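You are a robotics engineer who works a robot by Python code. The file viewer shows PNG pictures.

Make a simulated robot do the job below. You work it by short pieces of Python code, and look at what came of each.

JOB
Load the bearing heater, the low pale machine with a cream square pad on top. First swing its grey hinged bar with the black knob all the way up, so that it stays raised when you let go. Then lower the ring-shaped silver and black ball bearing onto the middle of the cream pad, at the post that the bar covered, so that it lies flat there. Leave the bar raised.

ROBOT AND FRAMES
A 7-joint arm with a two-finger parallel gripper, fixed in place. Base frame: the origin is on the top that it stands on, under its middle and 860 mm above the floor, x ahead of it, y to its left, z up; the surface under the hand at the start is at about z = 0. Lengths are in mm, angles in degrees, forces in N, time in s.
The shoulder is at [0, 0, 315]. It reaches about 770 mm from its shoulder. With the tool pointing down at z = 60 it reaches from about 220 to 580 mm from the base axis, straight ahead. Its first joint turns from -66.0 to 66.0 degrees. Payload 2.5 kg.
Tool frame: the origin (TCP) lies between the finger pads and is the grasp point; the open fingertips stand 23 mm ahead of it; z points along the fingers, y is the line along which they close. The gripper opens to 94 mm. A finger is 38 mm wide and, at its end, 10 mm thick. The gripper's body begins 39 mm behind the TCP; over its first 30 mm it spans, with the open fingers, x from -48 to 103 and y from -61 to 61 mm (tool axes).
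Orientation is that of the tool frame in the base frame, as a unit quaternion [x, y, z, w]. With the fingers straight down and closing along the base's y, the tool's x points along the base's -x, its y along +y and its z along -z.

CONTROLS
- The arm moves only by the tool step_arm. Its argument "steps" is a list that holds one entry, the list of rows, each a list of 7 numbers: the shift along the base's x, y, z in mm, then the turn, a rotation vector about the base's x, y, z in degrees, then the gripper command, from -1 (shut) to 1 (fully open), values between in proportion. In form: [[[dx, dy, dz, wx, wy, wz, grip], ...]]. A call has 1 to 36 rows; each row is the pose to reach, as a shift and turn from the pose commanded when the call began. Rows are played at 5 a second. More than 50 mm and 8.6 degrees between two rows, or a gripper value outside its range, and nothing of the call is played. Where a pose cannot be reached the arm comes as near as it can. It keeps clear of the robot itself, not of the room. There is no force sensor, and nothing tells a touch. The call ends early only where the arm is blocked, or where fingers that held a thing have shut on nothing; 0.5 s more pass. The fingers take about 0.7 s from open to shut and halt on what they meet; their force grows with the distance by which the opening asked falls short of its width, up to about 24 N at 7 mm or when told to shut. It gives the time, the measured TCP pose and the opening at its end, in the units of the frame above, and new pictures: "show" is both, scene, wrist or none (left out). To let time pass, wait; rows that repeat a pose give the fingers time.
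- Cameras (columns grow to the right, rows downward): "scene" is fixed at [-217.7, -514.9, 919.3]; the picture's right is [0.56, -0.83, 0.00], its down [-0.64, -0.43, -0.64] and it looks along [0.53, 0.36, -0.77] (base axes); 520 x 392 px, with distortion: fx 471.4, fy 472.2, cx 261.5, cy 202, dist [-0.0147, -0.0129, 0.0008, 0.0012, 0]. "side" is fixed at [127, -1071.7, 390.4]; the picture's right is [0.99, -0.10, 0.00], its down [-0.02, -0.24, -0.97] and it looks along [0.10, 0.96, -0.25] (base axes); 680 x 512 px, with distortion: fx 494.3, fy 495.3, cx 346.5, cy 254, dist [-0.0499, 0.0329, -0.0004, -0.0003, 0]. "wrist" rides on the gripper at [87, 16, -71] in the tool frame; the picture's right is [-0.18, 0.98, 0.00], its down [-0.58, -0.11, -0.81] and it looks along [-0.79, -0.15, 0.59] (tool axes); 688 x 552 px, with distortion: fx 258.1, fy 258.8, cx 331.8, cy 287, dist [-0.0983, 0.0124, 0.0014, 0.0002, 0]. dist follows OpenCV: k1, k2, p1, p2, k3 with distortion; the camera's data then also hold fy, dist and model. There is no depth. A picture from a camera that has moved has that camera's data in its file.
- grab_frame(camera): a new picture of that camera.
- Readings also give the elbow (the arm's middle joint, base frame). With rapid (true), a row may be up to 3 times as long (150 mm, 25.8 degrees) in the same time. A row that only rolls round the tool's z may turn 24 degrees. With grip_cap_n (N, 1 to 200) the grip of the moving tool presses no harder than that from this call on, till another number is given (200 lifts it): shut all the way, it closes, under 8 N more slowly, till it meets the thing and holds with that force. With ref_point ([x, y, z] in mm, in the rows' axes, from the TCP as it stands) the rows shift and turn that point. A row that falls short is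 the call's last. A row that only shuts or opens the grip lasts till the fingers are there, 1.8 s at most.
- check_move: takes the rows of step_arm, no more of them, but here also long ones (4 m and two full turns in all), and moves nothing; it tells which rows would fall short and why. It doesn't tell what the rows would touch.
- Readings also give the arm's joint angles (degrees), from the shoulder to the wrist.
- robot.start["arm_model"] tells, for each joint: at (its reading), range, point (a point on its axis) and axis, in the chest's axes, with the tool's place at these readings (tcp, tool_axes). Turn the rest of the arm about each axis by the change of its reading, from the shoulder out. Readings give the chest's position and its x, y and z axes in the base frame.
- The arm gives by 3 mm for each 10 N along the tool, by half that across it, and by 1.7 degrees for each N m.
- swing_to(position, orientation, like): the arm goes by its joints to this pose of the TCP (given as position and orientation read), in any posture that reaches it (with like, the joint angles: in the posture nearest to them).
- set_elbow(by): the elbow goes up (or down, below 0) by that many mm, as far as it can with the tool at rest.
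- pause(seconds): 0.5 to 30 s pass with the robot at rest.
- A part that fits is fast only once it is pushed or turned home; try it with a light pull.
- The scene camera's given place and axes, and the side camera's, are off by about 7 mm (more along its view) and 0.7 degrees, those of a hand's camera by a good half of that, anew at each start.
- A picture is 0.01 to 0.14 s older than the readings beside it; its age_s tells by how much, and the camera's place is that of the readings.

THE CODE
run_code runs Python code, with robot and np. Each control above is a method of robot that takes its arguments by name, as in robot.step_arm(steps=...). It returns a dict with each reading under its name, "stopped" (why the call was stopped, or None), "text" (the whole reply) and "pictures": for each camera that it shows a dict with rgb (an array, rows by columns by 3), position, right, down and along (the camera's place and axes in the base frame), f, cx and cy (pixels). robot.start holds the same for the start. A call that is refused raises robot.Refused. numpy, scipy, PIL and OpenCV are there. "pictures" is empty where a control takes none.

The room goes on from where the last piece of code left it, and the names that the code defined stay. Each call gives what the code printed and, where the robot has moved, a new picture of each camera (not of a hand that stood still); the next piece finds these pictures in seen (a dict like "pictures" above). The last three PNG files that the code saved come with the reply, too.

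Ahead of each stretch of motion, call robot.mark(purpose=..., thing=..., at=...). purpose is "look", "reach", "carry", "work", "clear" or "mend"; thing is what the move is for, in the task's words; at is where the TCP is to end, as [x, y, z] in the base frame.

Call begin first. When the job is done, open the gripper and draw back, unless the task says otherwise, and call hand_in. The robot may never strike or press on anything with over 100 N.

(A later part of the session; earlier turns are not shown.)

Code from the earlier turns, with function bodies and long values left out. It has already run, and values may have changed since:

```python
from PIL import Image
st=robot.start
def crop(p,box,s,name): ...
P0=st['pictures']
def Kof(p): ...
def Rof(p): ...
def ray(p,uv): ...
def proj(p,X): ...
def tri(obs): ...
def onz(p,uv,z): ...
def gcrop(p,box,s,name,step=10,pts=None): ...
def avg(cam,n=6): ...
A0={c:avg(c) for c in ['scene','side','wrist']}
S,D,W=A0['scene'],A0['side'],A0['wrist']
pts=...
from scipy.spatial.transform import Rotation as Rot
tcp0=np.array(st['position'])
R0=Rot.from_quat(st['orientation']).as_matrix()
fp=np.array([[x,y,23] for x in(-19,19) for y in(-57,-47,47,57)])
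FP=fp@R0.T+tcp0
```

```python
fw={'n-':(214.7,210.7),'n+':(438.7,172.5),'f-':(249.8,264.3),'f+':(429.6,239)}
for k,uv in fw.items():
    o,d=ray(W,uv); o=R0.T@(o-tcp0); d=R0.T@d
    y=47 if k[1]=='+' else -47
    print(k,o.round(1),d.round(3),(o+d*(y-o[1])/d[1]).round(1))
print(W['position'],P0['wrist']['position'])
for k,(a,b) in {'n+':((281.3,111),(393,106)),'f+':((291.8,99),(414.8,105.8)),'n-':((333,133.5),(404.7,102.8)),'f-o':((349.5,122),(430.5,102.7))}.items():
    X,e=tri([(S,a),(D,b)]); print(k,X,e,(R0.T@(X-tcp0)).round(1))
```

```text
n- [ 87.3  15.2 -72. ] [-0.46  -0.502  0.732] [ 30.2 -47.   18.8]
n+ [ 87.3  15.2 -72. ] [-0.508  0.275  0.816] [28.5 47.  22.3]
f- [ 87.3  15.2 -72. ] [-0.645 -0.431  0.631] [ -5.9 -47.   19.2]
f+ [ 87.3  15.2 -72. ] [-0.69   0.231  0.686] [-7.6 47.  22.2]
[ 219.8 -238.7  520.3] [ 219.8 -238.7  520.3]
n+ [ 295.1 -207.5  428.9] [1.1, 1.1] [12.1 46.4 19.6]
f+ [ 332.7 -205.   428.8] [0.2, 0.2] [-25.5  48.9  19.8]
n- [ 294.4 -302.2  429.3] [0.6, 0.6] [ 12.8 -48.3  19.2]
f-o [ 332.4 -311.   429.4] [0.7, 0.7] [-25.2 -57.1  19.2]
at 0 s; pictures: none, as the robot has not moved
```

```python
from scipy.optimize import least_squares
# views: name -> (camera, picture, tcp, R)
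views={'S0':('scene',S,tcp0,R0),'D0':('side',D,tcp0,R0),'W0':('wrist',W,tcp0,R0)}
def corr(p,c):
    q=dict(p);R=Rof(p)
    u,_,vt=np.linalg.svd(R);R=u@vt
    q['position']=np.array(p['position'])+R.T@c[:3]
    Rn=Rot.from_rotvec(np.radians(c[3:])).as_matrix()@R
    q['right'],q['down'],q['along']=Rn; return q
nm={id(S):'S0',id(D):'D0',id(W):'W0'}
obs={k:[(nm[id(p)],uv) for p,uv in v] for k,v in pts.items()}
obs['bearing']=[('S0',(395,343.2)),('D0',(397.6,431.7)),('W0',(151.8,52.8))]
obs['pad_near_-y']=[('D0',(340.5,288.7))]
toolobs=[('W0',(18.5,-47,23),fw['n-'],1.5),('W0',(18.5,47,23),fw['n+'],1.5),('W0',(-18.5,-47,23),fw['f-'],1.5),('W0',(-18.5,47,23),fw['f+'],1.5),
('S0',(19,47,23),(281.3,111.5),1),('S0',(-19,47,23),(292,99),1),('S0',(19,-47,23),(333,133.8),1),('S0',(19,-57,23),(338.5,136),1),('S0',(-19,-57,23),(349.7,122.5),1.5),
('D0',(19,57,23),(392.2,106),.6),('D0',(-19,47,23),(414.9,105.8),.6),('D0',(19,-57,23),(406,102.8),.8),('D0',(-19,-57,23),(430.5,102.7),.6)]
cams=['scene','side','wrist']
def extra(X):
    r=[]
    pc=['pad_far_-y','pad_far_+y','pad_near_+y','pad_near_-y']
    zs=np.array([X[k][2] for k in pc+['postbase']]); r+=list((zs-zs.mean())/.3)
    r+=list((X[pc[0]]+X[pc[2]]-X[pc[1]]-X[pc[3]])[:2]/.5)
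    r+=list((np.mean([X[k] for k in pc],0)-X['postbase'])[:2]/1.)
    zs=np.array([X[k][2] for k in X if k.startswith('bar_')]); r+=list((zs-zs.mean())/.4)
    return r
def solve(show=True):
    keys=list(obs)
    X0=[]
    for k in keys:
        if k in Xs: X0.append(Xs[k])
        elif len(obs[k])>1: X0.append(tri([(views[v][1],uv) for v,uv in obs[k]])[0])
        else: X0.append(onz(views[obs[k][0][0]][1],obs[k][0][1],128))
    def res(x,det=False):
        C={c:x[6*i:6*i+6] for i,c in enumerate(cams)}
        X={k:x[18+3*i:21+3*i] for i,k in enumerate(keys)}
        V={n:corr(v[1],C[v[0]]) for n,v in views.items()}
        r=[]
        for c in cams:
            s=np.array([6,6,10,.6,.6,.6])*(0.7 if c=='wrist' else 1); r+=list(C[c]/s)
        for k in keys:
            for v,uv in obs[k]:
                e=proj(V[v],X[k])[0]-uv; r+=list(e/(0.9 if v[0]=='W' else .5))
                if det and np.abs(e).max()>1: print('  res',k,v,e.round(1))
        for v,t,uv,s in toolobs:
            e=proj(V[v],views[v][2]+views[v][3]@np.array(t))[0]-uv; r+=list(e/s)
            if det and np.abs(e).max()>1: print('  res',t,v,e.round(1))
        r+=extra(X)
        return (C,X) if det else np.array(r)
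    x0=np.concatenate([Cs[c] for c in cams]+X0)
    s=least_squares(res,x0,loss='soft_l1',f_scale=2)
    C,X=res(s.x,True); sd=np.sqrt(np.diag(np.linalg.inv(s.jac.T@s.jac)))
    Cs.update(C);Xs.update(X)
    for c in cams: print(c,C[c].round(2))
    for i,k in enumerate(keys): print(k,X[k].round(1),sd[18+3*i:21+3*i].round(1))
Cs={c:np.zeros(6) for c in cams};Xs={}
solve()
```

```text
res (-18.5, 47, 23) W0 [-0.8  1.5]
scene [-6.16  1.72  0.63  0.37 -0.23  0.17]
side [-1.28 -1.78  3.29  0.27  0.29  0.03]
wrist [ 1.64  4.23 10.12  0.14 -0.42 -0.4 ]
knobtop [ 271.1 -199.2  233.1] [1.  1.3 1.8]
bar_far_-y [ 399.7 -213.8  199. ] [1.6 1.6 2. ]
bar_far_+y [ 400.9 -185.2  199. ] [1.8 1.8 2. ]
bar_near_-y [ 251.8 -212.8  199.1] [1.1 1.4 2. ]
bar_near_+y [ 252.  -184.9  198.9] [1.1 1.5 2. ]
pad_far_-y [ 349.9 -278.7  126.6] [1.6 1.7 2.6]
pad_far_+y [ 350.2 -120.1  126.7] [1.7 2.3 2.6]
pad_near_+y [ 191.4 -120.3  126.7] [1.6 2.4 2.6]
postbase [ 271.2 -198.8  126.8] [1.4 1.9 2.6]
bearing [ 244.  -523.6   13. ] [2.  2.7 3.8]
pad_near_-y [ 191.3 -278.9  126.7] [1.5 2.2 2.6]
at 0 s; pictures: none, as the robot has not moved
```

```python
Sc,Dc=corr(S,Cs['scene']),corr(D,Cs['side'])
def ony(p,uv,y):
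    o,d=ray(p,uv); return (o+d*(y-o[1])/d[1]).round(1)
for n,uv,y in [('bar bot near',(371.3,251.8),-213),('bar bot far',(451,249.8),-213),('blk tl',(431.5,252),-217),('blk tr',(450.2,251.5),-217),('blk bl',(431,278),-217),('knobL',(374,226),-199),('knobR',(386.9,226),-199),('postL',(375.2,262),-199),('postR',(384.4,262),-199)]:
    print(n,ony(Dc,uv,y))
print('bearing',ony(Dc,(377.2,432),-523.6),ony(Dc,(417.8,432),-523.6),ony(Dc,(387.7,431),-523.6),ony(Dc,(407.3,431),-523.6),ony(Dc,(399,444),-549.6),ony(Dc,(399,453.5),-549.6))
print('mast plate',tri([(Sc,(381,296)),(Dc,(246,78))]))
Rdown=Rot.from_quat([0,1,0,0])
def Rt(tilt=0,yaw=0): return Rot.from_euler('z',yaw,degrees=True)*Rot.from_euler('y',tilt,degrees=True)*Rdown
cmd={'p':np.array([307.,-254.2,448.4]),'R':Rdown,'g':1.}
def rows_of(poses):
    return [[*map(float,np.array(p)-cmd['p']),*map(float,(R*cmd['R'].inv()).as_rotvec(degrees=True)),float(g)] for p,R,g in poses]
def chk(poses):
    r=robot.check_move(steps=[rows_of(poses)]); print(r['text']); return r
def gw(w): return w/47.-1
Pk=np.array([271.1,-199.2,224.5]); H=np.array([381.,-199.2,185.])
def swing(th,tilt,H=None,P=None):
    H=globals()['H'] if H is None else H; P=Pk if P is None else P
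    R=Rt(tilt); q=H+Rot.from_euler('y',th,degrees=True).apply(P-H)
    return q-R.apply([0,0,13]),R
for t0,t1 in [(-45,15),(-35,20),(-55,10)]:
    p,R=swing(0,t0)
    ps=[(p-R.apply([0,0,55]),R,0),(p,R,0)]+[(*swing(th,t0+(t1-t0)*th/110),-1) for th in range(10,121,10)]
    print(t0,t1);chk(ps)
```

```text
bar bot near [ 252.9 -213.   172.1]
bar bot far [ 400.5 -213.   172.2]
blk tl [ 362.9 -217.   170. ]
blk tr [ 397.9 -217.   170. ]
blk bl [ 364.1 -217.   120.6]
knobL [ 259.4 -199.   216.4]
knobR [ 283. -199.  216.]
postL [ 262.5 -199.   149. ]
postR [ 279.7 -199.   148.5]
bearing [ 217.5 -523.6   14.4] [ 270.5 -523.6   10.7] [ 231.1 -523.6   14.9] [ 256.7 -523.6   13.2] [ 240.6 -549.6   13.5] [ 2.410e+02 -5.496e+02 -2.000e-01]
mast plate (array([  68. , -481.6,  442.7]), [2.4, 2.4])
-45 15
every row is in reach
-35 20
every row is in reach
-55 10
would fall short: row 1 (row 1: joint 4 at its end (1 is at the shoulder); short by 6.0 mm and 1.0 degrees; another posture of the arm reaches the last pose)
at 0 s; pictures: scene, wrist, side
```

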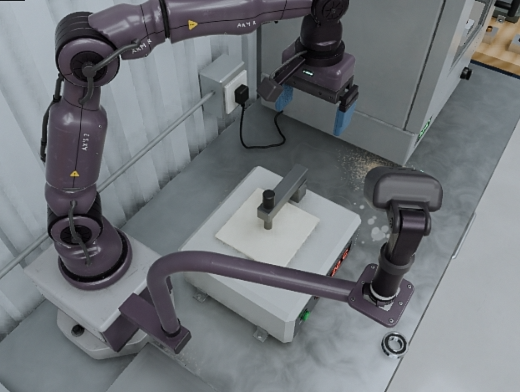

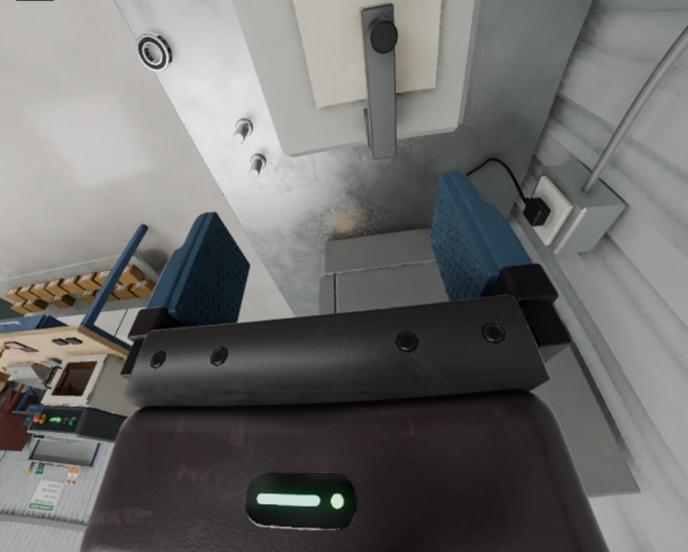

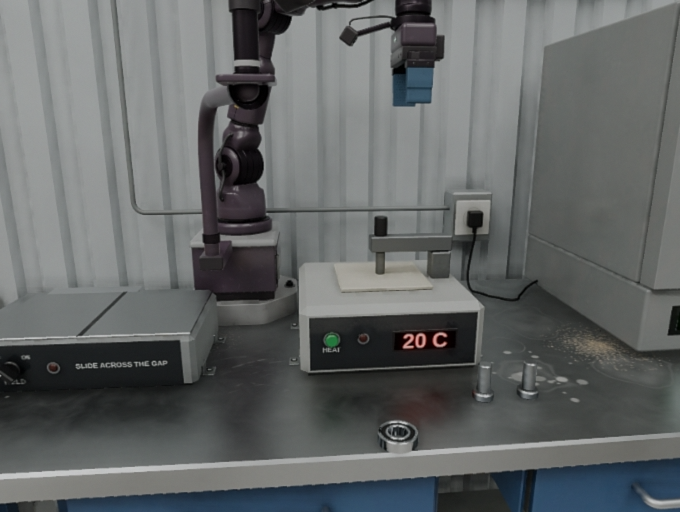

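```python
B=np.array([244,-523.6,25.])
for yaw in [0,-30,-65,-90,30,90]:
    R=Rt(0,yaw)
    print('yaw',yaw);chk([((330,-400,250),R,1),(B+[0,0,80],R,1),(B+[0,0,40],R,1),(B,R,1)])
```

```text
yaw 0
every row is in reach
yaw -30
every row is in reach
yaw -65
every row is in reach
yaw -90
every row is in reach
yaw 30
every row is in reach
yaw 90
every row is in reach
at 0 s; pictures: scene, wrist, side
```

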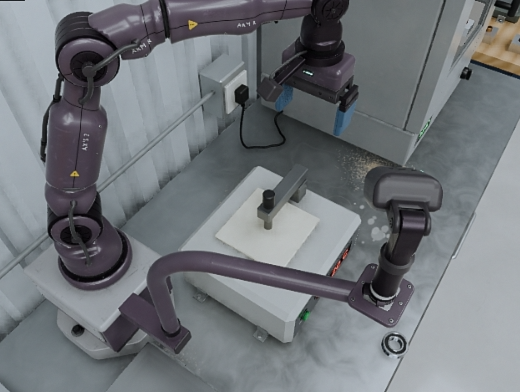

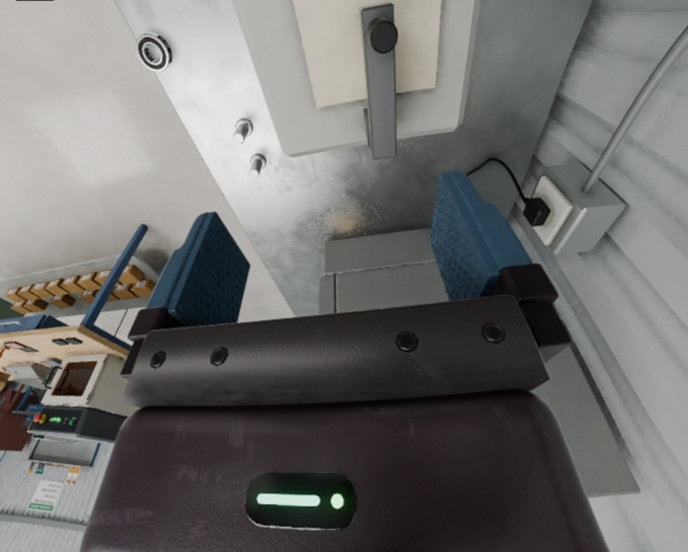

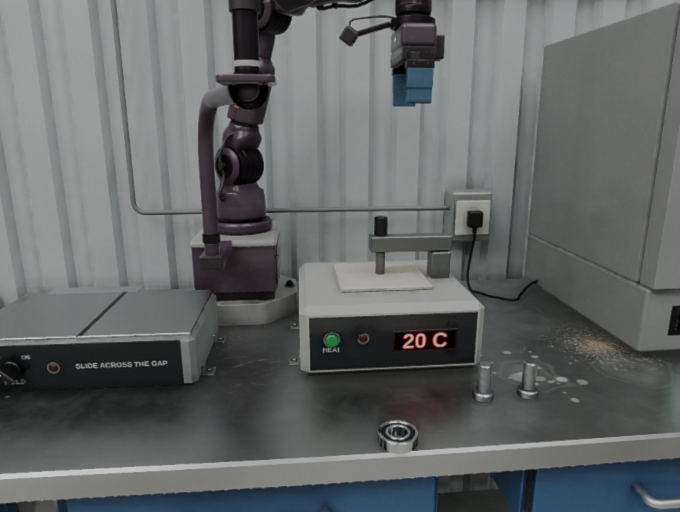

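```python
from scipy.spatial.transform import Slerp
def play(poses,show='none',**kw):
    r=robot.step_arm(steps=[rows_of(poses)],show=show,**kw)
    p,R,g=poses[-1]; cmd.update(p=np.array(p,float),R=R,g=g)
    print('stopped',r['stopped'],'t',r['time'],'pos',r['position'],'err',(np.array(r['position'])-p).round(1),'rot err',(Rot.from_quat(r['orientation'])*R.inv()).as_rotvec(degrees=True).round(2),'w',r['width'],'j',r['joint angles'])
    if r['stopped'] or 'short' in r['text']: print(r['text'])
    globals()['last']=r
    return r
def ease(n): 
    t=np.arange(1,n+1)/n; return (1-np.cos(np.pi*t))/2
def bez(ctrl,R1,g1,n,rot_end=1.,rot_start=0.,p0=None,Ra=None,g0=None):
    from math import comb
    C=[cmd['p'] if p0 is None else np.array(p0,float)]+[np.array(c,float) for c in ctrl]; m=len(C)-1
    Ra=cmd['R'] if Ra is None else Ra; g0=cmd['g'] if g0 is None else g0
    ts=np.linspace(0,1,400); Q=np.array([sum(comb(m,i)*t**i*(1-t)**(m-i)*C[i] for i in range(m+1)) for t in ts])
    L=np.r_[0,np.cumsum(np.linalg.norm(np.diff(Q,axis=0),axis=1))]; L=L/max(L[-1],1e-9)
    sl=Slerp([0,1],Rot.concatenate([Ra,R1])); out=[]
    for s in ease(n):
        a=float(np.clip((s-rot_start)/(rot_end-rot_start),0,1))
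        out.append((np.array([np.interp(s,L,Q[:,i]) for i in range(3)]),sl(a),g0+(g1-g0)*a))
    return out
def snap(i):
    A={c:avg(c,5) for c in cams}
    t=np.array(last['position']);R=Rot.from_quat(last['orientation']).as_matrix()
    for c,l in zip(cams,'SDW'): views[l+str(i)]=(c,A[c],t,R)
    return [corr(A[c],Cs[c]) for c in cams]
def tips():
    w=last['width']/2
    return Rot.from_quat(last['orientation']).apply([[x,y,23] for x in(-19,19) for y in(-w-10,-w,w,w+10)])+last['position']
pg,Rg=swing(0,-35)
pre=pg-Rg.apply([0,0,45])
robot.mark(purpose='reach',thing='black knob of the hinged bar',at=pg.round(1).tolist())
play(bez([pre-Rg.apply([0,0,25])+[0,0,25],pre],Rg,gw(56),10))
S1,D1,W1=snap(1)
allp=np.vstack([list(Xs.values()),tips()])
gcrop(W1,(160,20,540,330),3,'a.png',step=20,pts=proj(W1,allp))
gcrop(D1,(310,150,470,300),7,'b.png',pts=proj(D1,allp))
```

```text
stopped None t 2.5 pos [237.5, -199.4, 272.9] err [-0.3 -0.2  0.9] rot err [-0.01  0.2  -0.36] w 56.7 j [43.5, -1.4, -11.3, 139.0, 56.2, 33.7, -100.3]
at 2 s; pictures: scene, wrist, side, a.png, b.png
```

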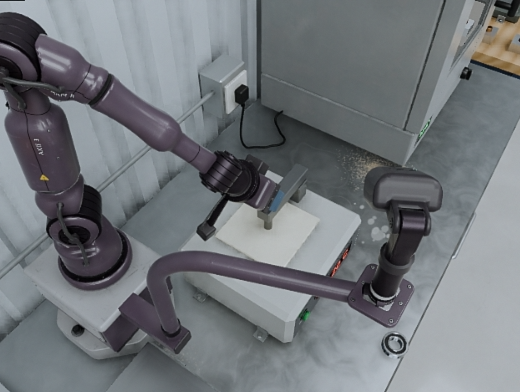

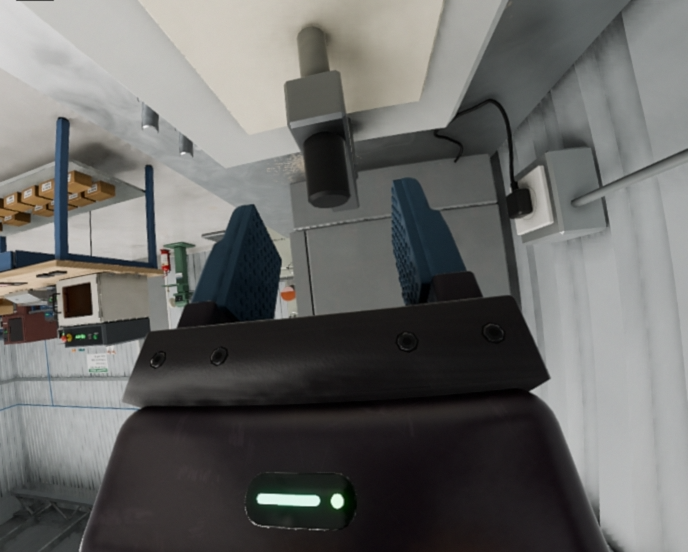

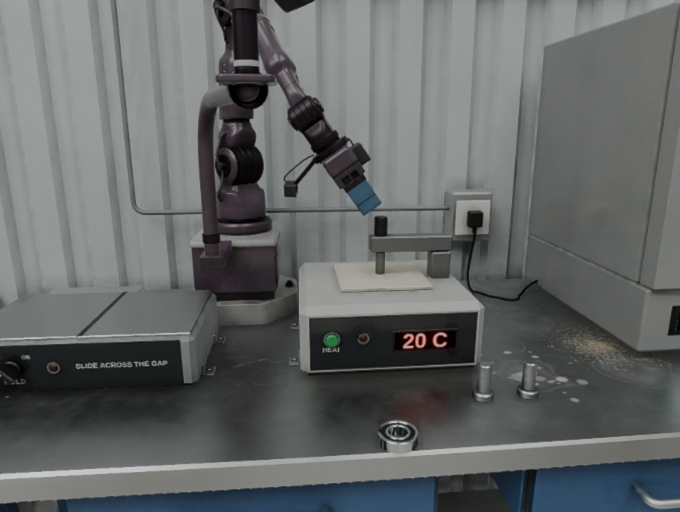

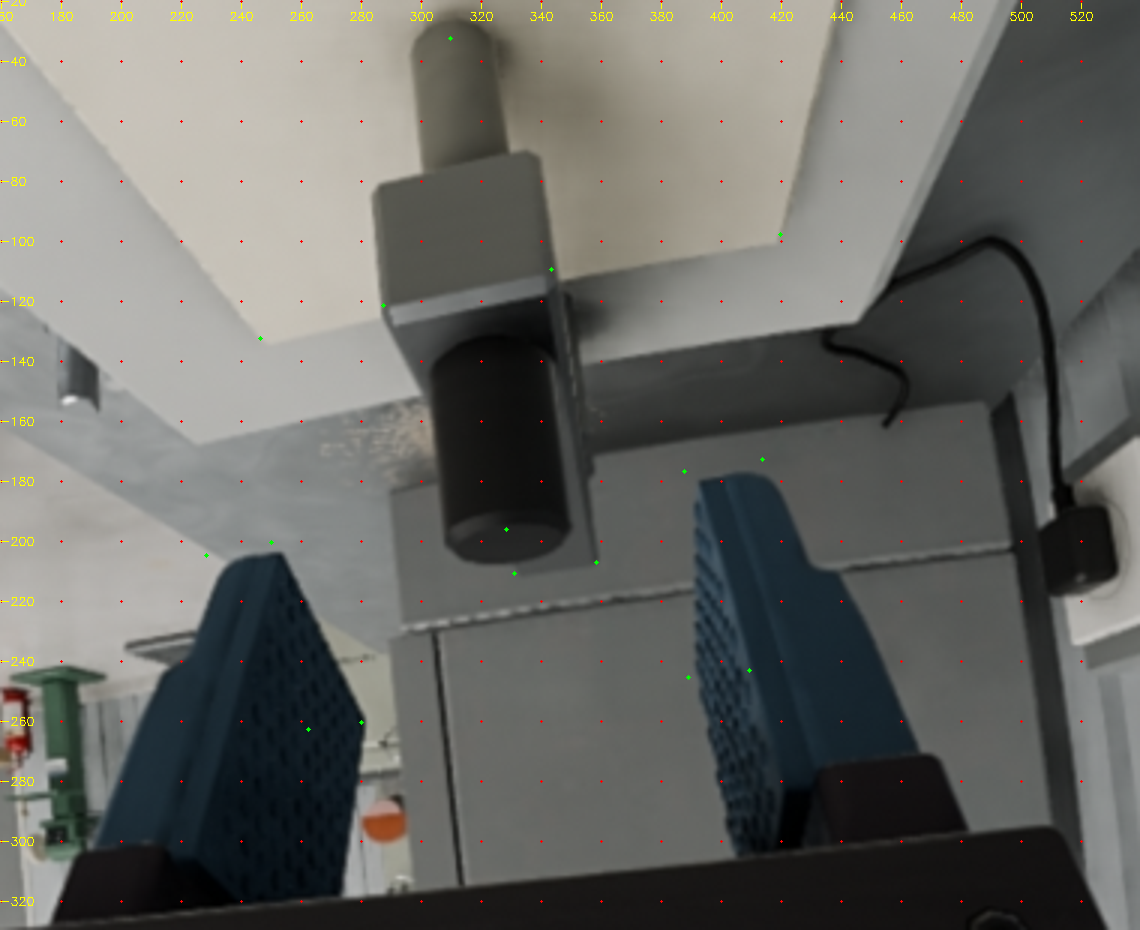

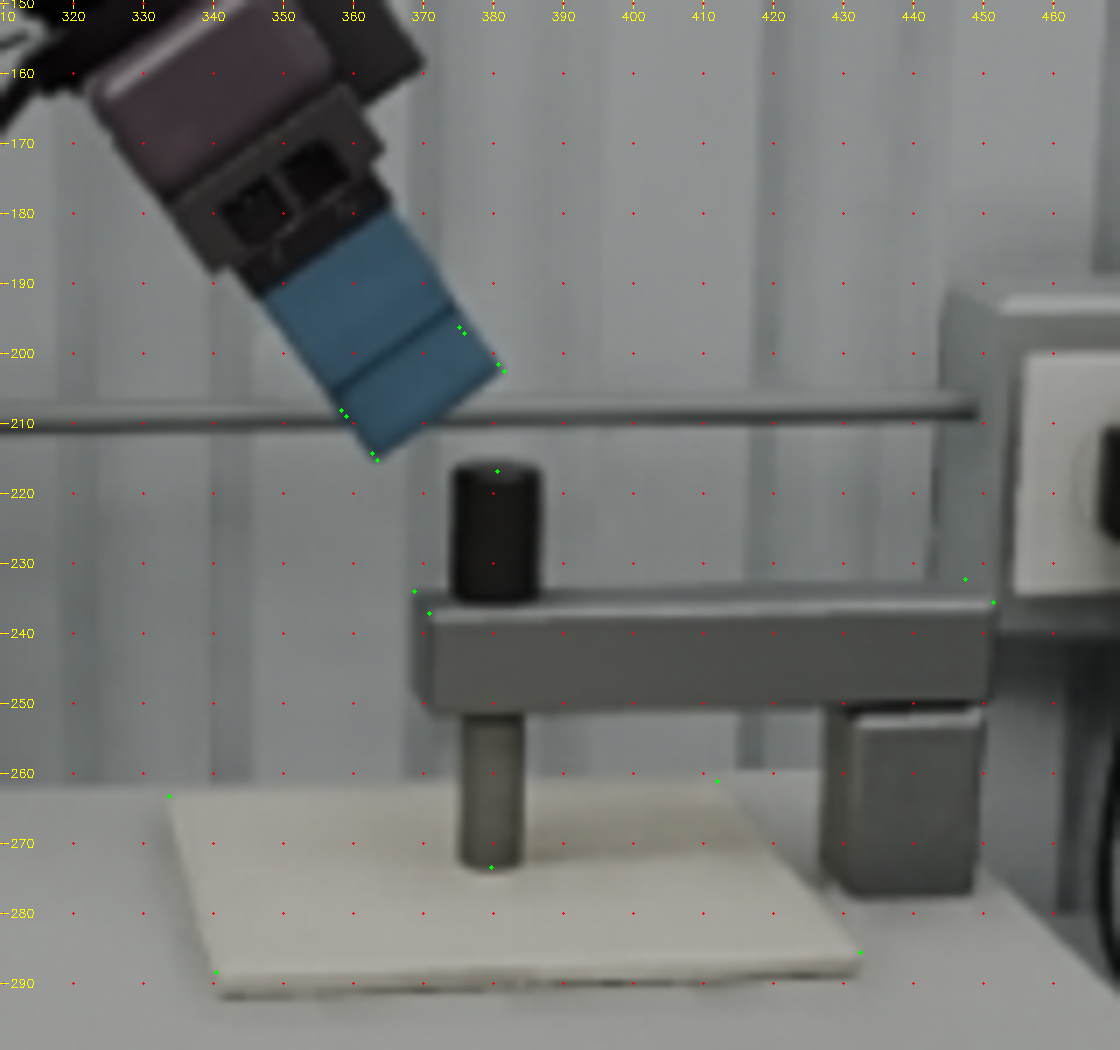

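```python
obs['knobtop'].append(('W1',(329,198)))
obs['bar_far_+y'].append(('W1',(358.5,208)))
obs['bar_near_-y'].append(('W1',(287.5,124.5)))
obs['bar_near_+y'].append(('W1',(344.5,113)))
obs['pad_far_-y'].append(('W1',(247,134.8)))
obs['pad_far_+y'].append(('W1',(419.3,100.5)))
toolobs+= [('W1',(18,-28.3,22.7),(253,203.3),1.5),('W1',(18,28.3,22.7),(391.7,179.7),1.5),('W1',(-18,-28.3,22.7),(281.3,259.5),1.5),
('D1',(19,-38,23),(363.3,215.6),.6),('D1',(-19,-38,23),(381.7,202.6),.6)]
toolobs[:4]=[('W0',(18,-47,22.7),fw['n-'],1.5),('W0',(18,47,22.7),fw['n+'],1.5),('W0',(-18,-47,22.7),fw['f-'],1.5),('W0',(-18,47,22.7),fw['f+'],1.5)]
solve()
```

```text
res (18, -47, 22.7) W0 [1.8 0.6]
  res (18, 28.3, 22.7) W1 [-2.7 -0.6]
scene [-6.07  2.33  4.01  0.28 -0.25  0.17]
side [-0.75 -1.54  8.35  0.15  0.3   0.03]
wrist [ 0.96  4.27  9.94  0.17 -0.47 -0.47]
knobtop [ 271.  -199.5  234.3] [0.7 0.5 0.5]
bar_far_-y [ 399.  -214.1  200.7] [1.  1.1 0.6]
bar_far_+y [ 400.3 -185.5  200.6] [1.3 0.9 0.6]
bar_near_-y [ 251.8 -213.3  200.7] [0.7 0.5 0.5]
bar_near_+y [ 252.1 -185.1  200.6] [0.8 0.5 0.5]
pad_far_-y [ 349.6 -278.6  128.9] [1.  0.9 0.7]
pad_far_+y [ 349.9 -121.   129.1] [1.1 0.9 0.7]
pad_near_+y [ 191.9 -121.3  129. ] [1.1 1.5 0.8]
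postbase [ 271.3 -199.3  129.1] [1.  1.1 0.8]
bearing [ 244.2 -522.2   15.5] [1.5 1.5 1.5]
pad_near_-y [ 191.8 -278.9  128.9] [1.  1.6 0.8]
at 2 s; pictures: none, as the robot has not moved
```

```python
Pk=np.array([271.1,-199.4,225.5]); H=np.array([384.,-199.4,185.])
def tiltof(th): return -35+55*min(th,110)/110
pg,Rg=swing(0,-35)
robot.mark(purpose='reach',thing='black knob of the hinged bar',at=pg.round(1).tolist())
ps=bez([pg],Rg,gw(42),5)+[(pg,Rg,-1)]
r=play(ps,grip_cap_n=16)
if 18<r['width']<26:
    ps=[(*swing(th,tiltof(th)),-1) for th in 30*ease(7)]
    robot.mark(purpose='work',thing='grey hinged bar',at=ps[-1][0].round(1).tolist())
    play(ps)
S2,D2,W2=snap(2)
gcrop(D2,(330,140,480,290),7,'b.png',pts=proj(D2,tips()))
```

```text
stopped None t 5.1 pos [264.3, -200.5, 235.7] err [ 0.7 -1.1 -0.4] rot err [0.   0.09 0.  ] w 23.1 j [41.9, 7.9, -8.8, 137.8, 71.1, 29.1, -113.1]
stopped stopped in row 6: the held thing left the tool; the commanded pose is now the measured one t 6.8 pos [296.6, -200.2, 284.1] err [-5.4 -0.8 -4.6] rot err [ 0.09 -1.2   0.13] w 0.0 j [30.5, 6.1, -10.5, 122.9, 25.0, 37.4, -59.0]
time: 6.8
position: [296.6, -200.2, 284.1]
orientation: [-0.001, 0.983, 0.001, 0.184]
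width: 0.0
joint angles: [30.5, 6.1, -10.5, 122.9, 25.0, 37.4, -59.0]
elbow: [49.8, -35.5, 610.1]
joints allow a turn about the tool's z of: [230.0, -110.0]
chest position: [0.3, -0.2, 314.7]
chest axes: [[1.0, 0.0, 0.0], [0.0, 1.0, 0.0], [0.0, 0.0, 1.0]]
stopped in row 6: the held thing left the tool; the commanded pose is now the measured one
at 7 s; pictures: scene, wrist, side, b.png
```

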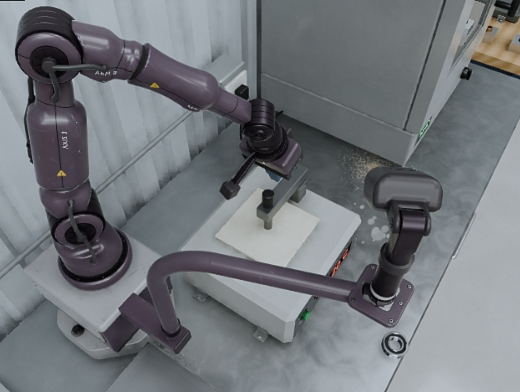

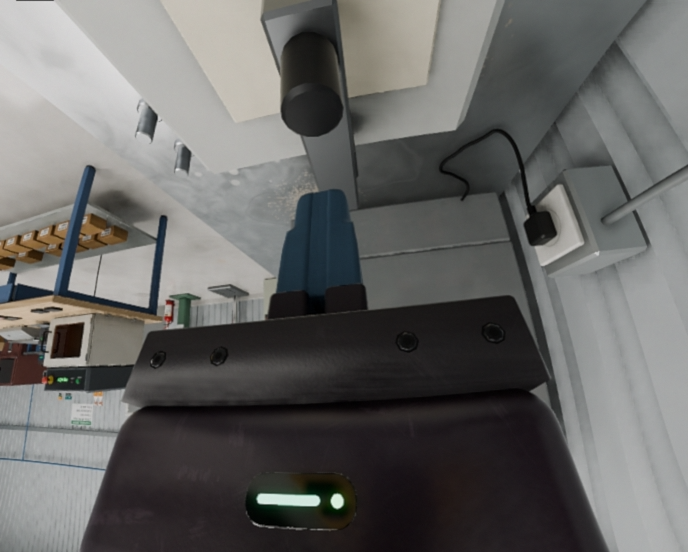

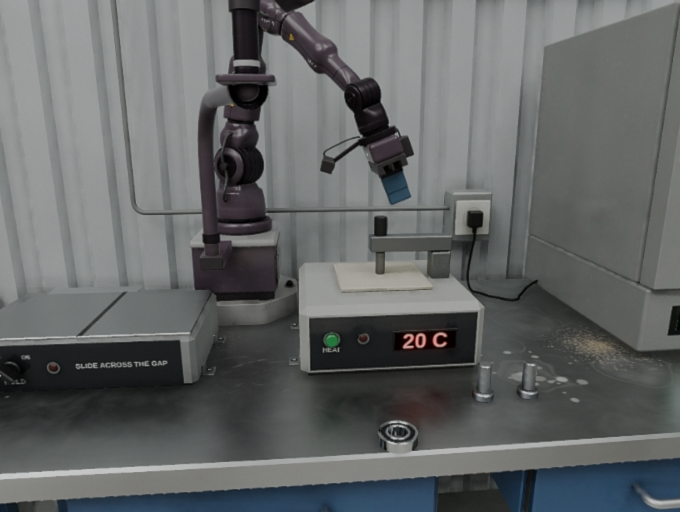

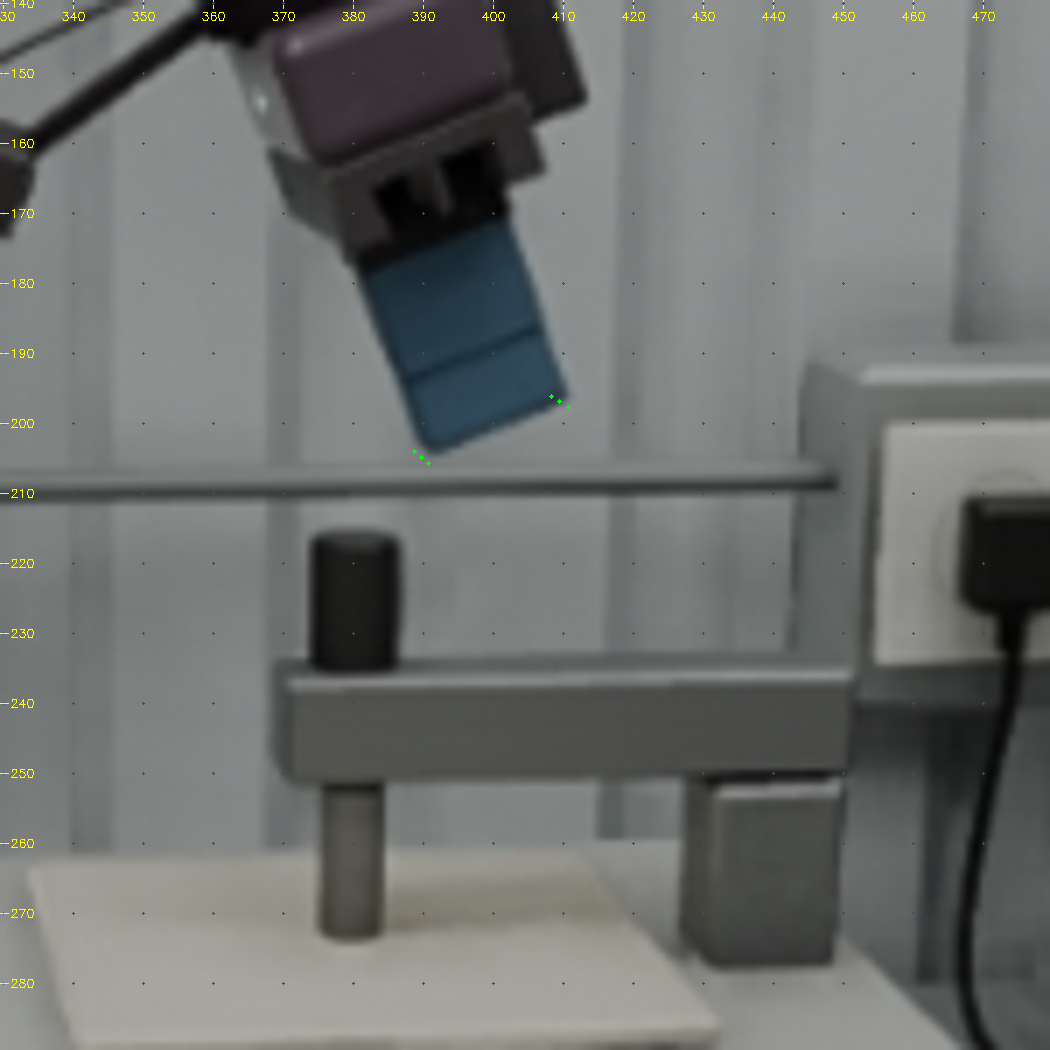

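```python
cmd.update(p=np.array(last['position']),R=Rot.from_quat(last['orientation']),g=-1)
d=np.abs(D2['rgb'].astype(float)-D['rgb'].astype(float))*5
gcrop(np.clip(d,0,255).astype(np.uint8),(290,180,500,380),5,'a.png')
gcrop(W2,(220,0,450,240),5,'b.png',pts=proj(W2,np.vstack([list(Xs.values()),tips()])))
def tiltof(th): 
    return float(np.interp(th,[0,40,60,80,120],[-45,-5,10,18,20]))
H=np.array([384.,-199.4,185.]);Pk=np.array([271.1,-199.4,224.5])
p,R=swing(0,-45)
chk([(p-R.apply([0,0,25]),R,0),(p,R,0)]+[(*swing(th,tiltof(th)),-1) for th in range(10,121,10)]);
```

```text
every row is in reach
at 7 s; pictures: scene, wrist, side, a.png, b.png
```

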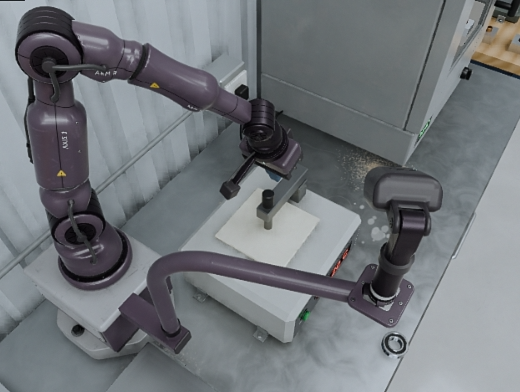

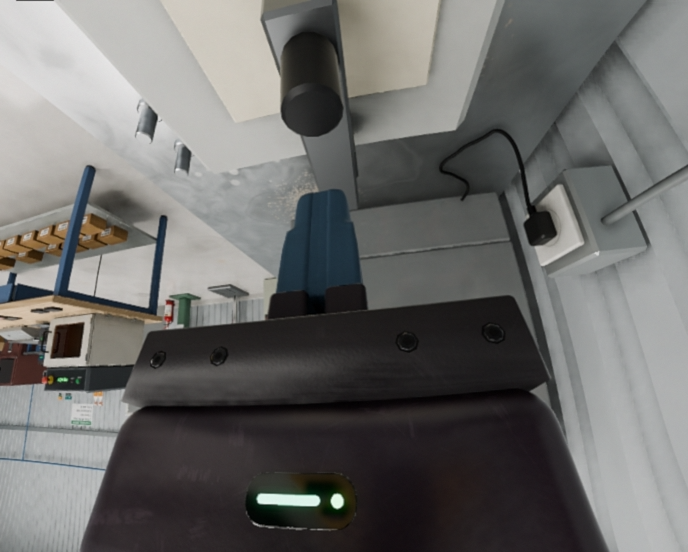

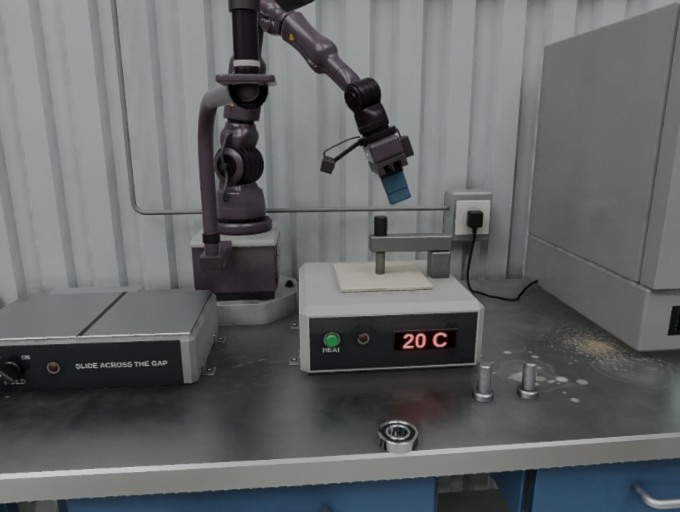

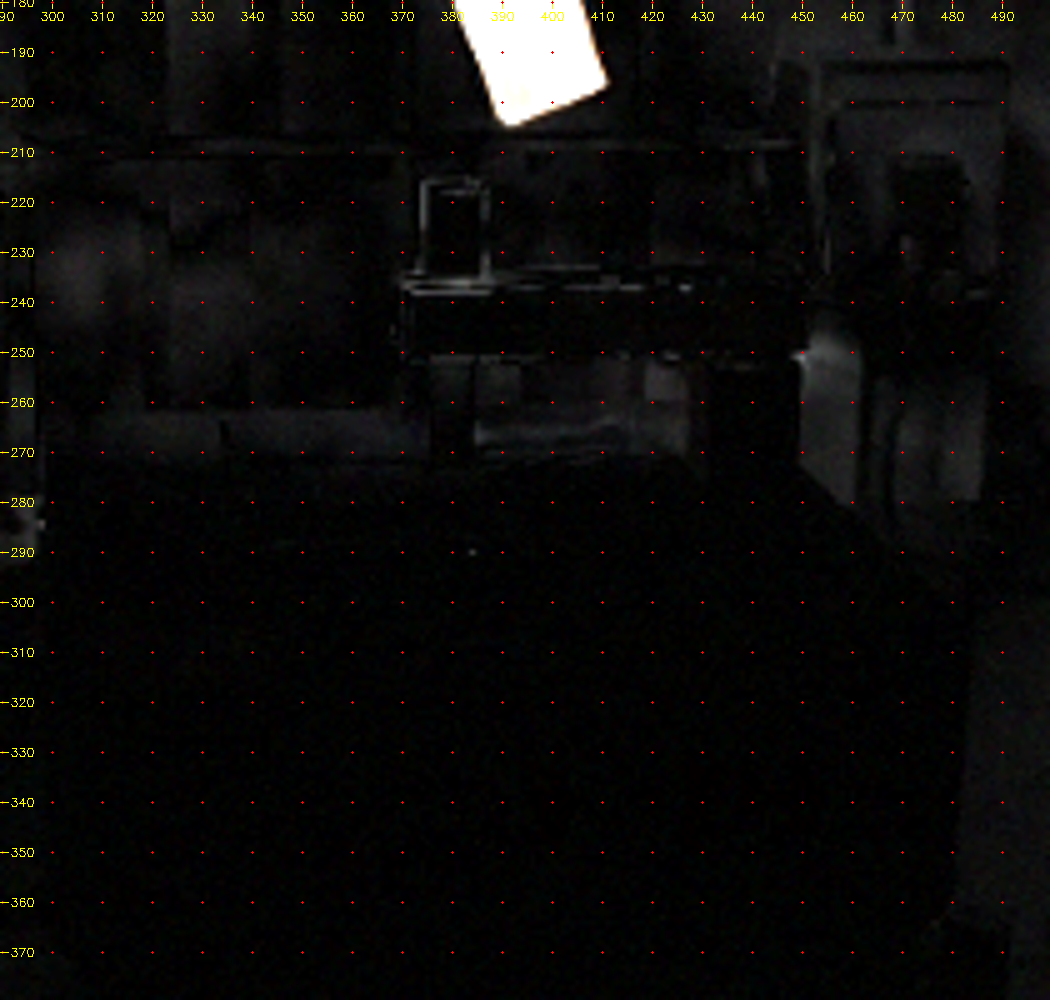

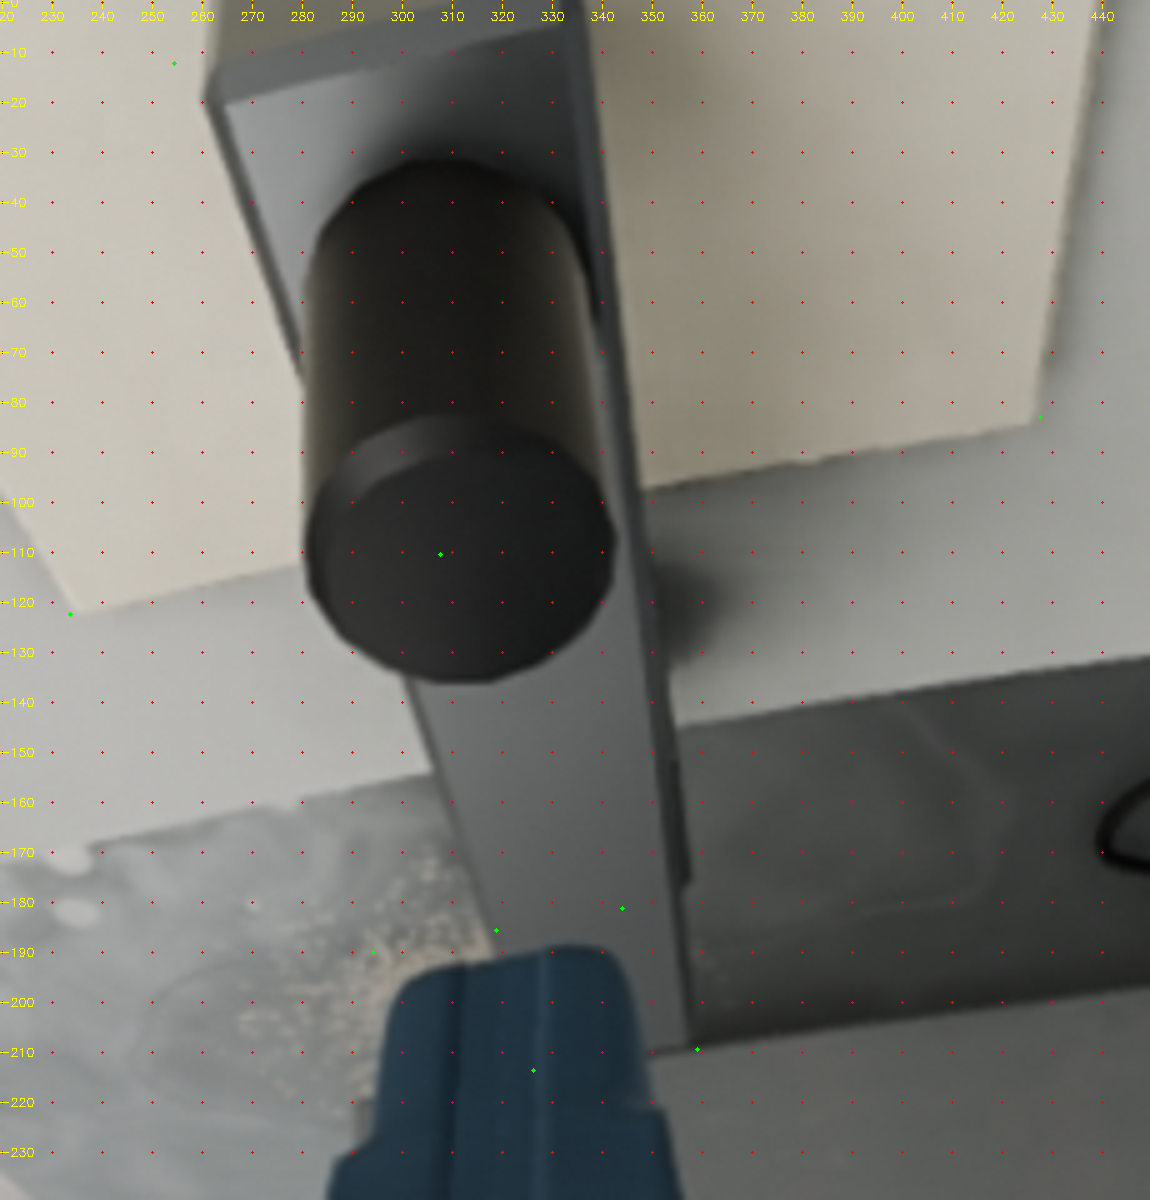

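```python
Pk=np.array([271.3,-199.0,224.5]);H=np.array([384.,-199.0,185.])
pg,Rg=swing(0,-45)
robot.mark(purpose='mend',thing='black knob of the hinged bar',at=pg.round(1).tolist())
ps=bez([np.array([266,-199,282]),pg],Rg,gw(46),8,rot_end=.85,g0=gw(46))+[(pg,Rg,-1)]
r=play(ps,grip_cap_n=200)
S3,D3,W3=snap(3)
if 18<r['width']<26:
    ps=[(*swing(th,tiltof(th)),-1) for th in 5*ease(5)]
    robot.mark(purpose='work',thing='grey hinged bar',at=ps[-1][0].round(1).tolist())
    play(ps)
S4,D4,W4=snap(4)
def pair(a,b,box,s,name):
    gcrop(a,box,s,'t1.png');gcrop(b,box,s,'t2.png')
    Image.fromarray(np.hstack([np.array(Image.open('t1.png')),np.array(Image.open('t2.png'))])).save(name)
    import os; os.remove('t1.png'); os.remove('t2.png')
pair(D3,D4,(345,185,460,285),6,'a.png')
pair(W3,W4,(240,100,400,330),4,'b.png')
```

```text
stopped None t 9.2 pos [263.9, -198.9, 234.1] err [1.8 0.1 0.4] rot err [ 0.04 -0.03 -0.11] w 23.1 j [43.4, 10.0, -11.7, 141.8, 93.0, 37.2, -137.6]
stopped None t 10.7 pos [262.8, -198.6, 235.5] err [-4.   0.4 -8.6] rot err [ 0.08  0.74 -0.22] w 23.1 j [41.0, 8.3, -11.2, 139.7, 81.9, 31.5, -124.1]
at 11 s; pictures: scene, wrist, side, a.png, b.png
```

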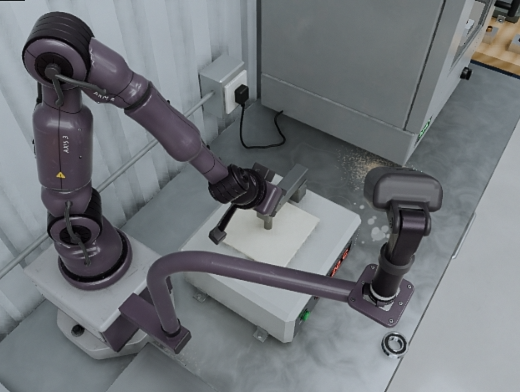

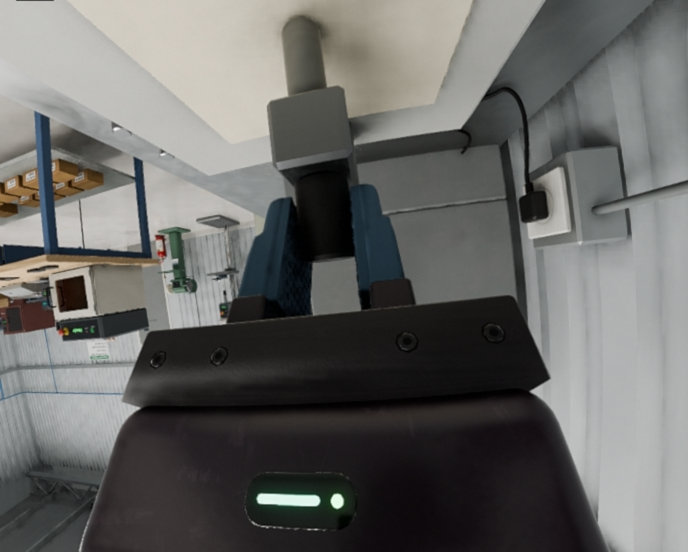

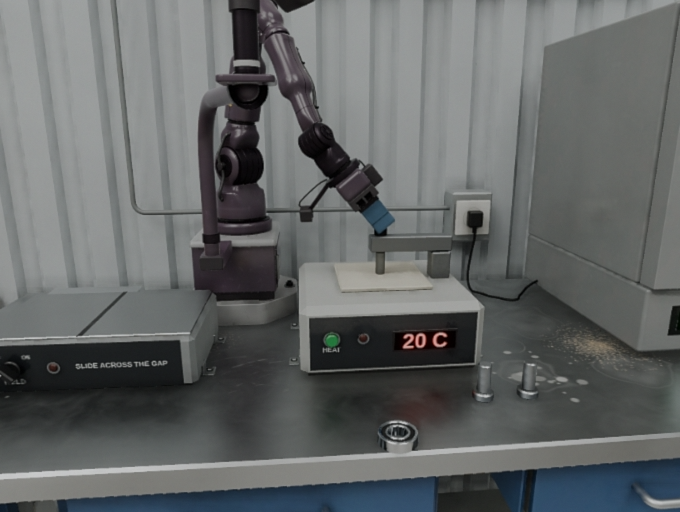

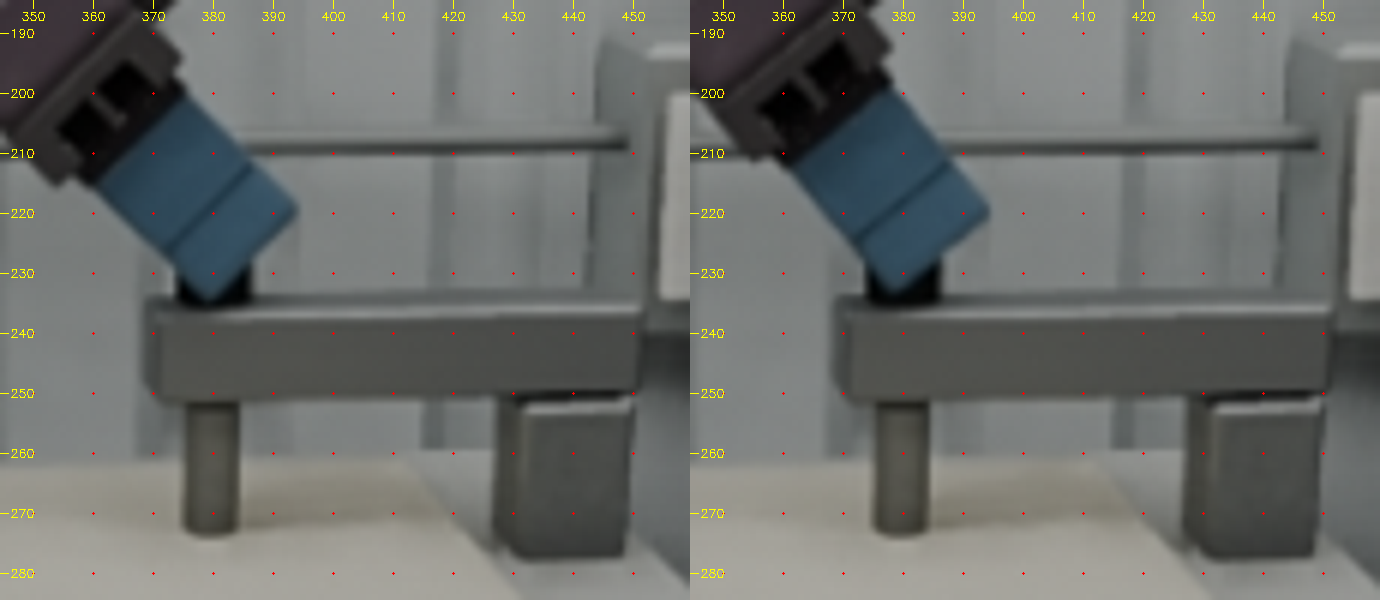

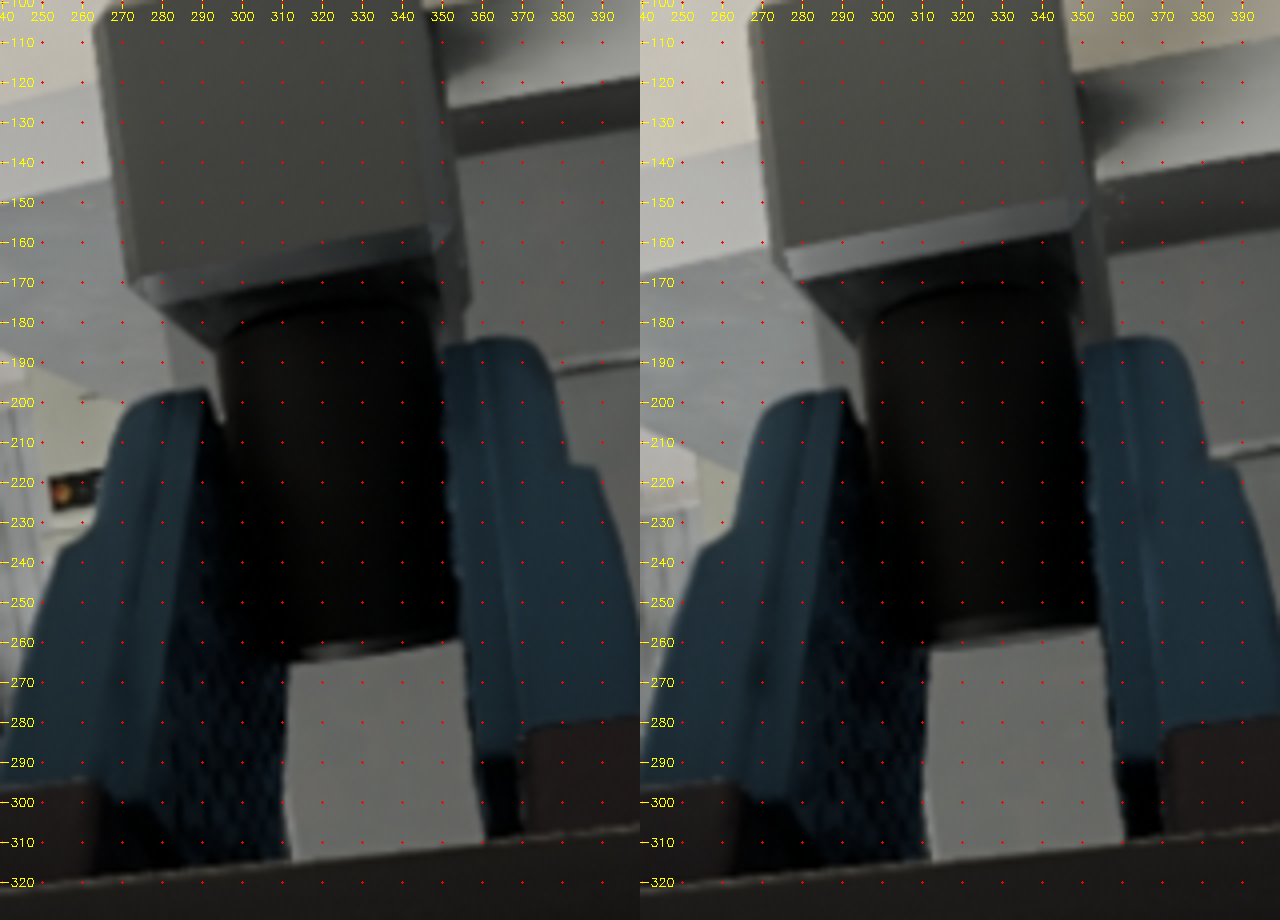

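```python
def gray(p): return p['rgb'].astype(float).mean(2)
def shift(a,b,box,axis):
    x0,y0,x1,y1=box
    A=gray(a);Bb=gray(b)
    G=np.gradient((A+Bb)/2,axis=axis)[y0:y1,x0:x1].ravel()
    M=np.c_[-G,A[y0:y1,x0:x1].ravel(),np.ones(G.size)]
    return np.linalg.lstsq(M,(Bb-A)[y0:y1,x0:x1].ravel(),rcond=None)[0][0]
r=robot.grab_frame(camera='side');print(r['text'])
D5=avg('side',8)
for n,p in [('D1',D1),('D2',D2),('D3',D3),('D4',D4),('D5',D5)]:
    print(n,[round(shift(D,p,(u,231,u+10,242),0),2) for u in (390,400,410,420,430,440)],'bottom',[round(shift(D,p,(u,247,u+10,256),0),2) for u in (368,388,400,412)],'ref',round(shift(D,p,(345,284,425,296),0),2),'end x',round(shift(D,p,(366,239,374,249),1),2))
gcrop(D5,(405,220,470,285),16,'a.png')
gcrop(avg('scene',8),(270,150,325,210),16,'b.png')
gcrop(W4,(230,0,400,200),6,'c.png')
```

```text
taken
D1 [np.float64(-0.03), np.float64(-0.03), np.float64(-0.03), np.float64(-0.04), np.float64(-0.03), np.float64(-0.05)] bottom [np.float64(0.02), np.float64(0.09), np.float64(0.01), np.float64(0.0)] ref -0.0 end x -0.11
D2 [np.float64(-0.1), np.float64(-0.09), np.float64(-0.17), np.float64(-0.11), np.float64(-0.01), np.float64(-0.01)] bottom [np.float64(-0.17), np.float64(-0.24), np.float64(-0.03), np.float64(-0.12)] ref -0.01 end x -0.08
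D3 [np.float64(-0.0), np.float64(-0.03), np.float64(-0.07), np.float64(-0.06), np.float64(-0.03), np.float64(-0.05)] bottom [np.float64(0.17), np.float64(-0.05), np.float64(0.0), np.float64(0.01)] ref -0.0 end x -0.12
D4 [np.float64(-0.05), np.float64(-0.07), np.float64(-0.16), np.float64(-0.12), np.float64(-0.03), np.float64(-0.05)] bottom [np.float64(0.01), np.float64(-0.14), np.float64(-0.05), np.float64(-0.11)] ref 0.0 end x -0.13
D5 [np.float64(-0.05), np.float64(-0.07), np.float64(-0.16), np.float64(-0.12), np.float64(-0.03), np.float64(-0.04)] bottom [np.float64(0.01), np.float64(-0.14), np.float64(-0.05), np.float64(-0.11)] ref -0.0 end x -0.13
at 11 s; pictures: a.png, b.png, c.png
```

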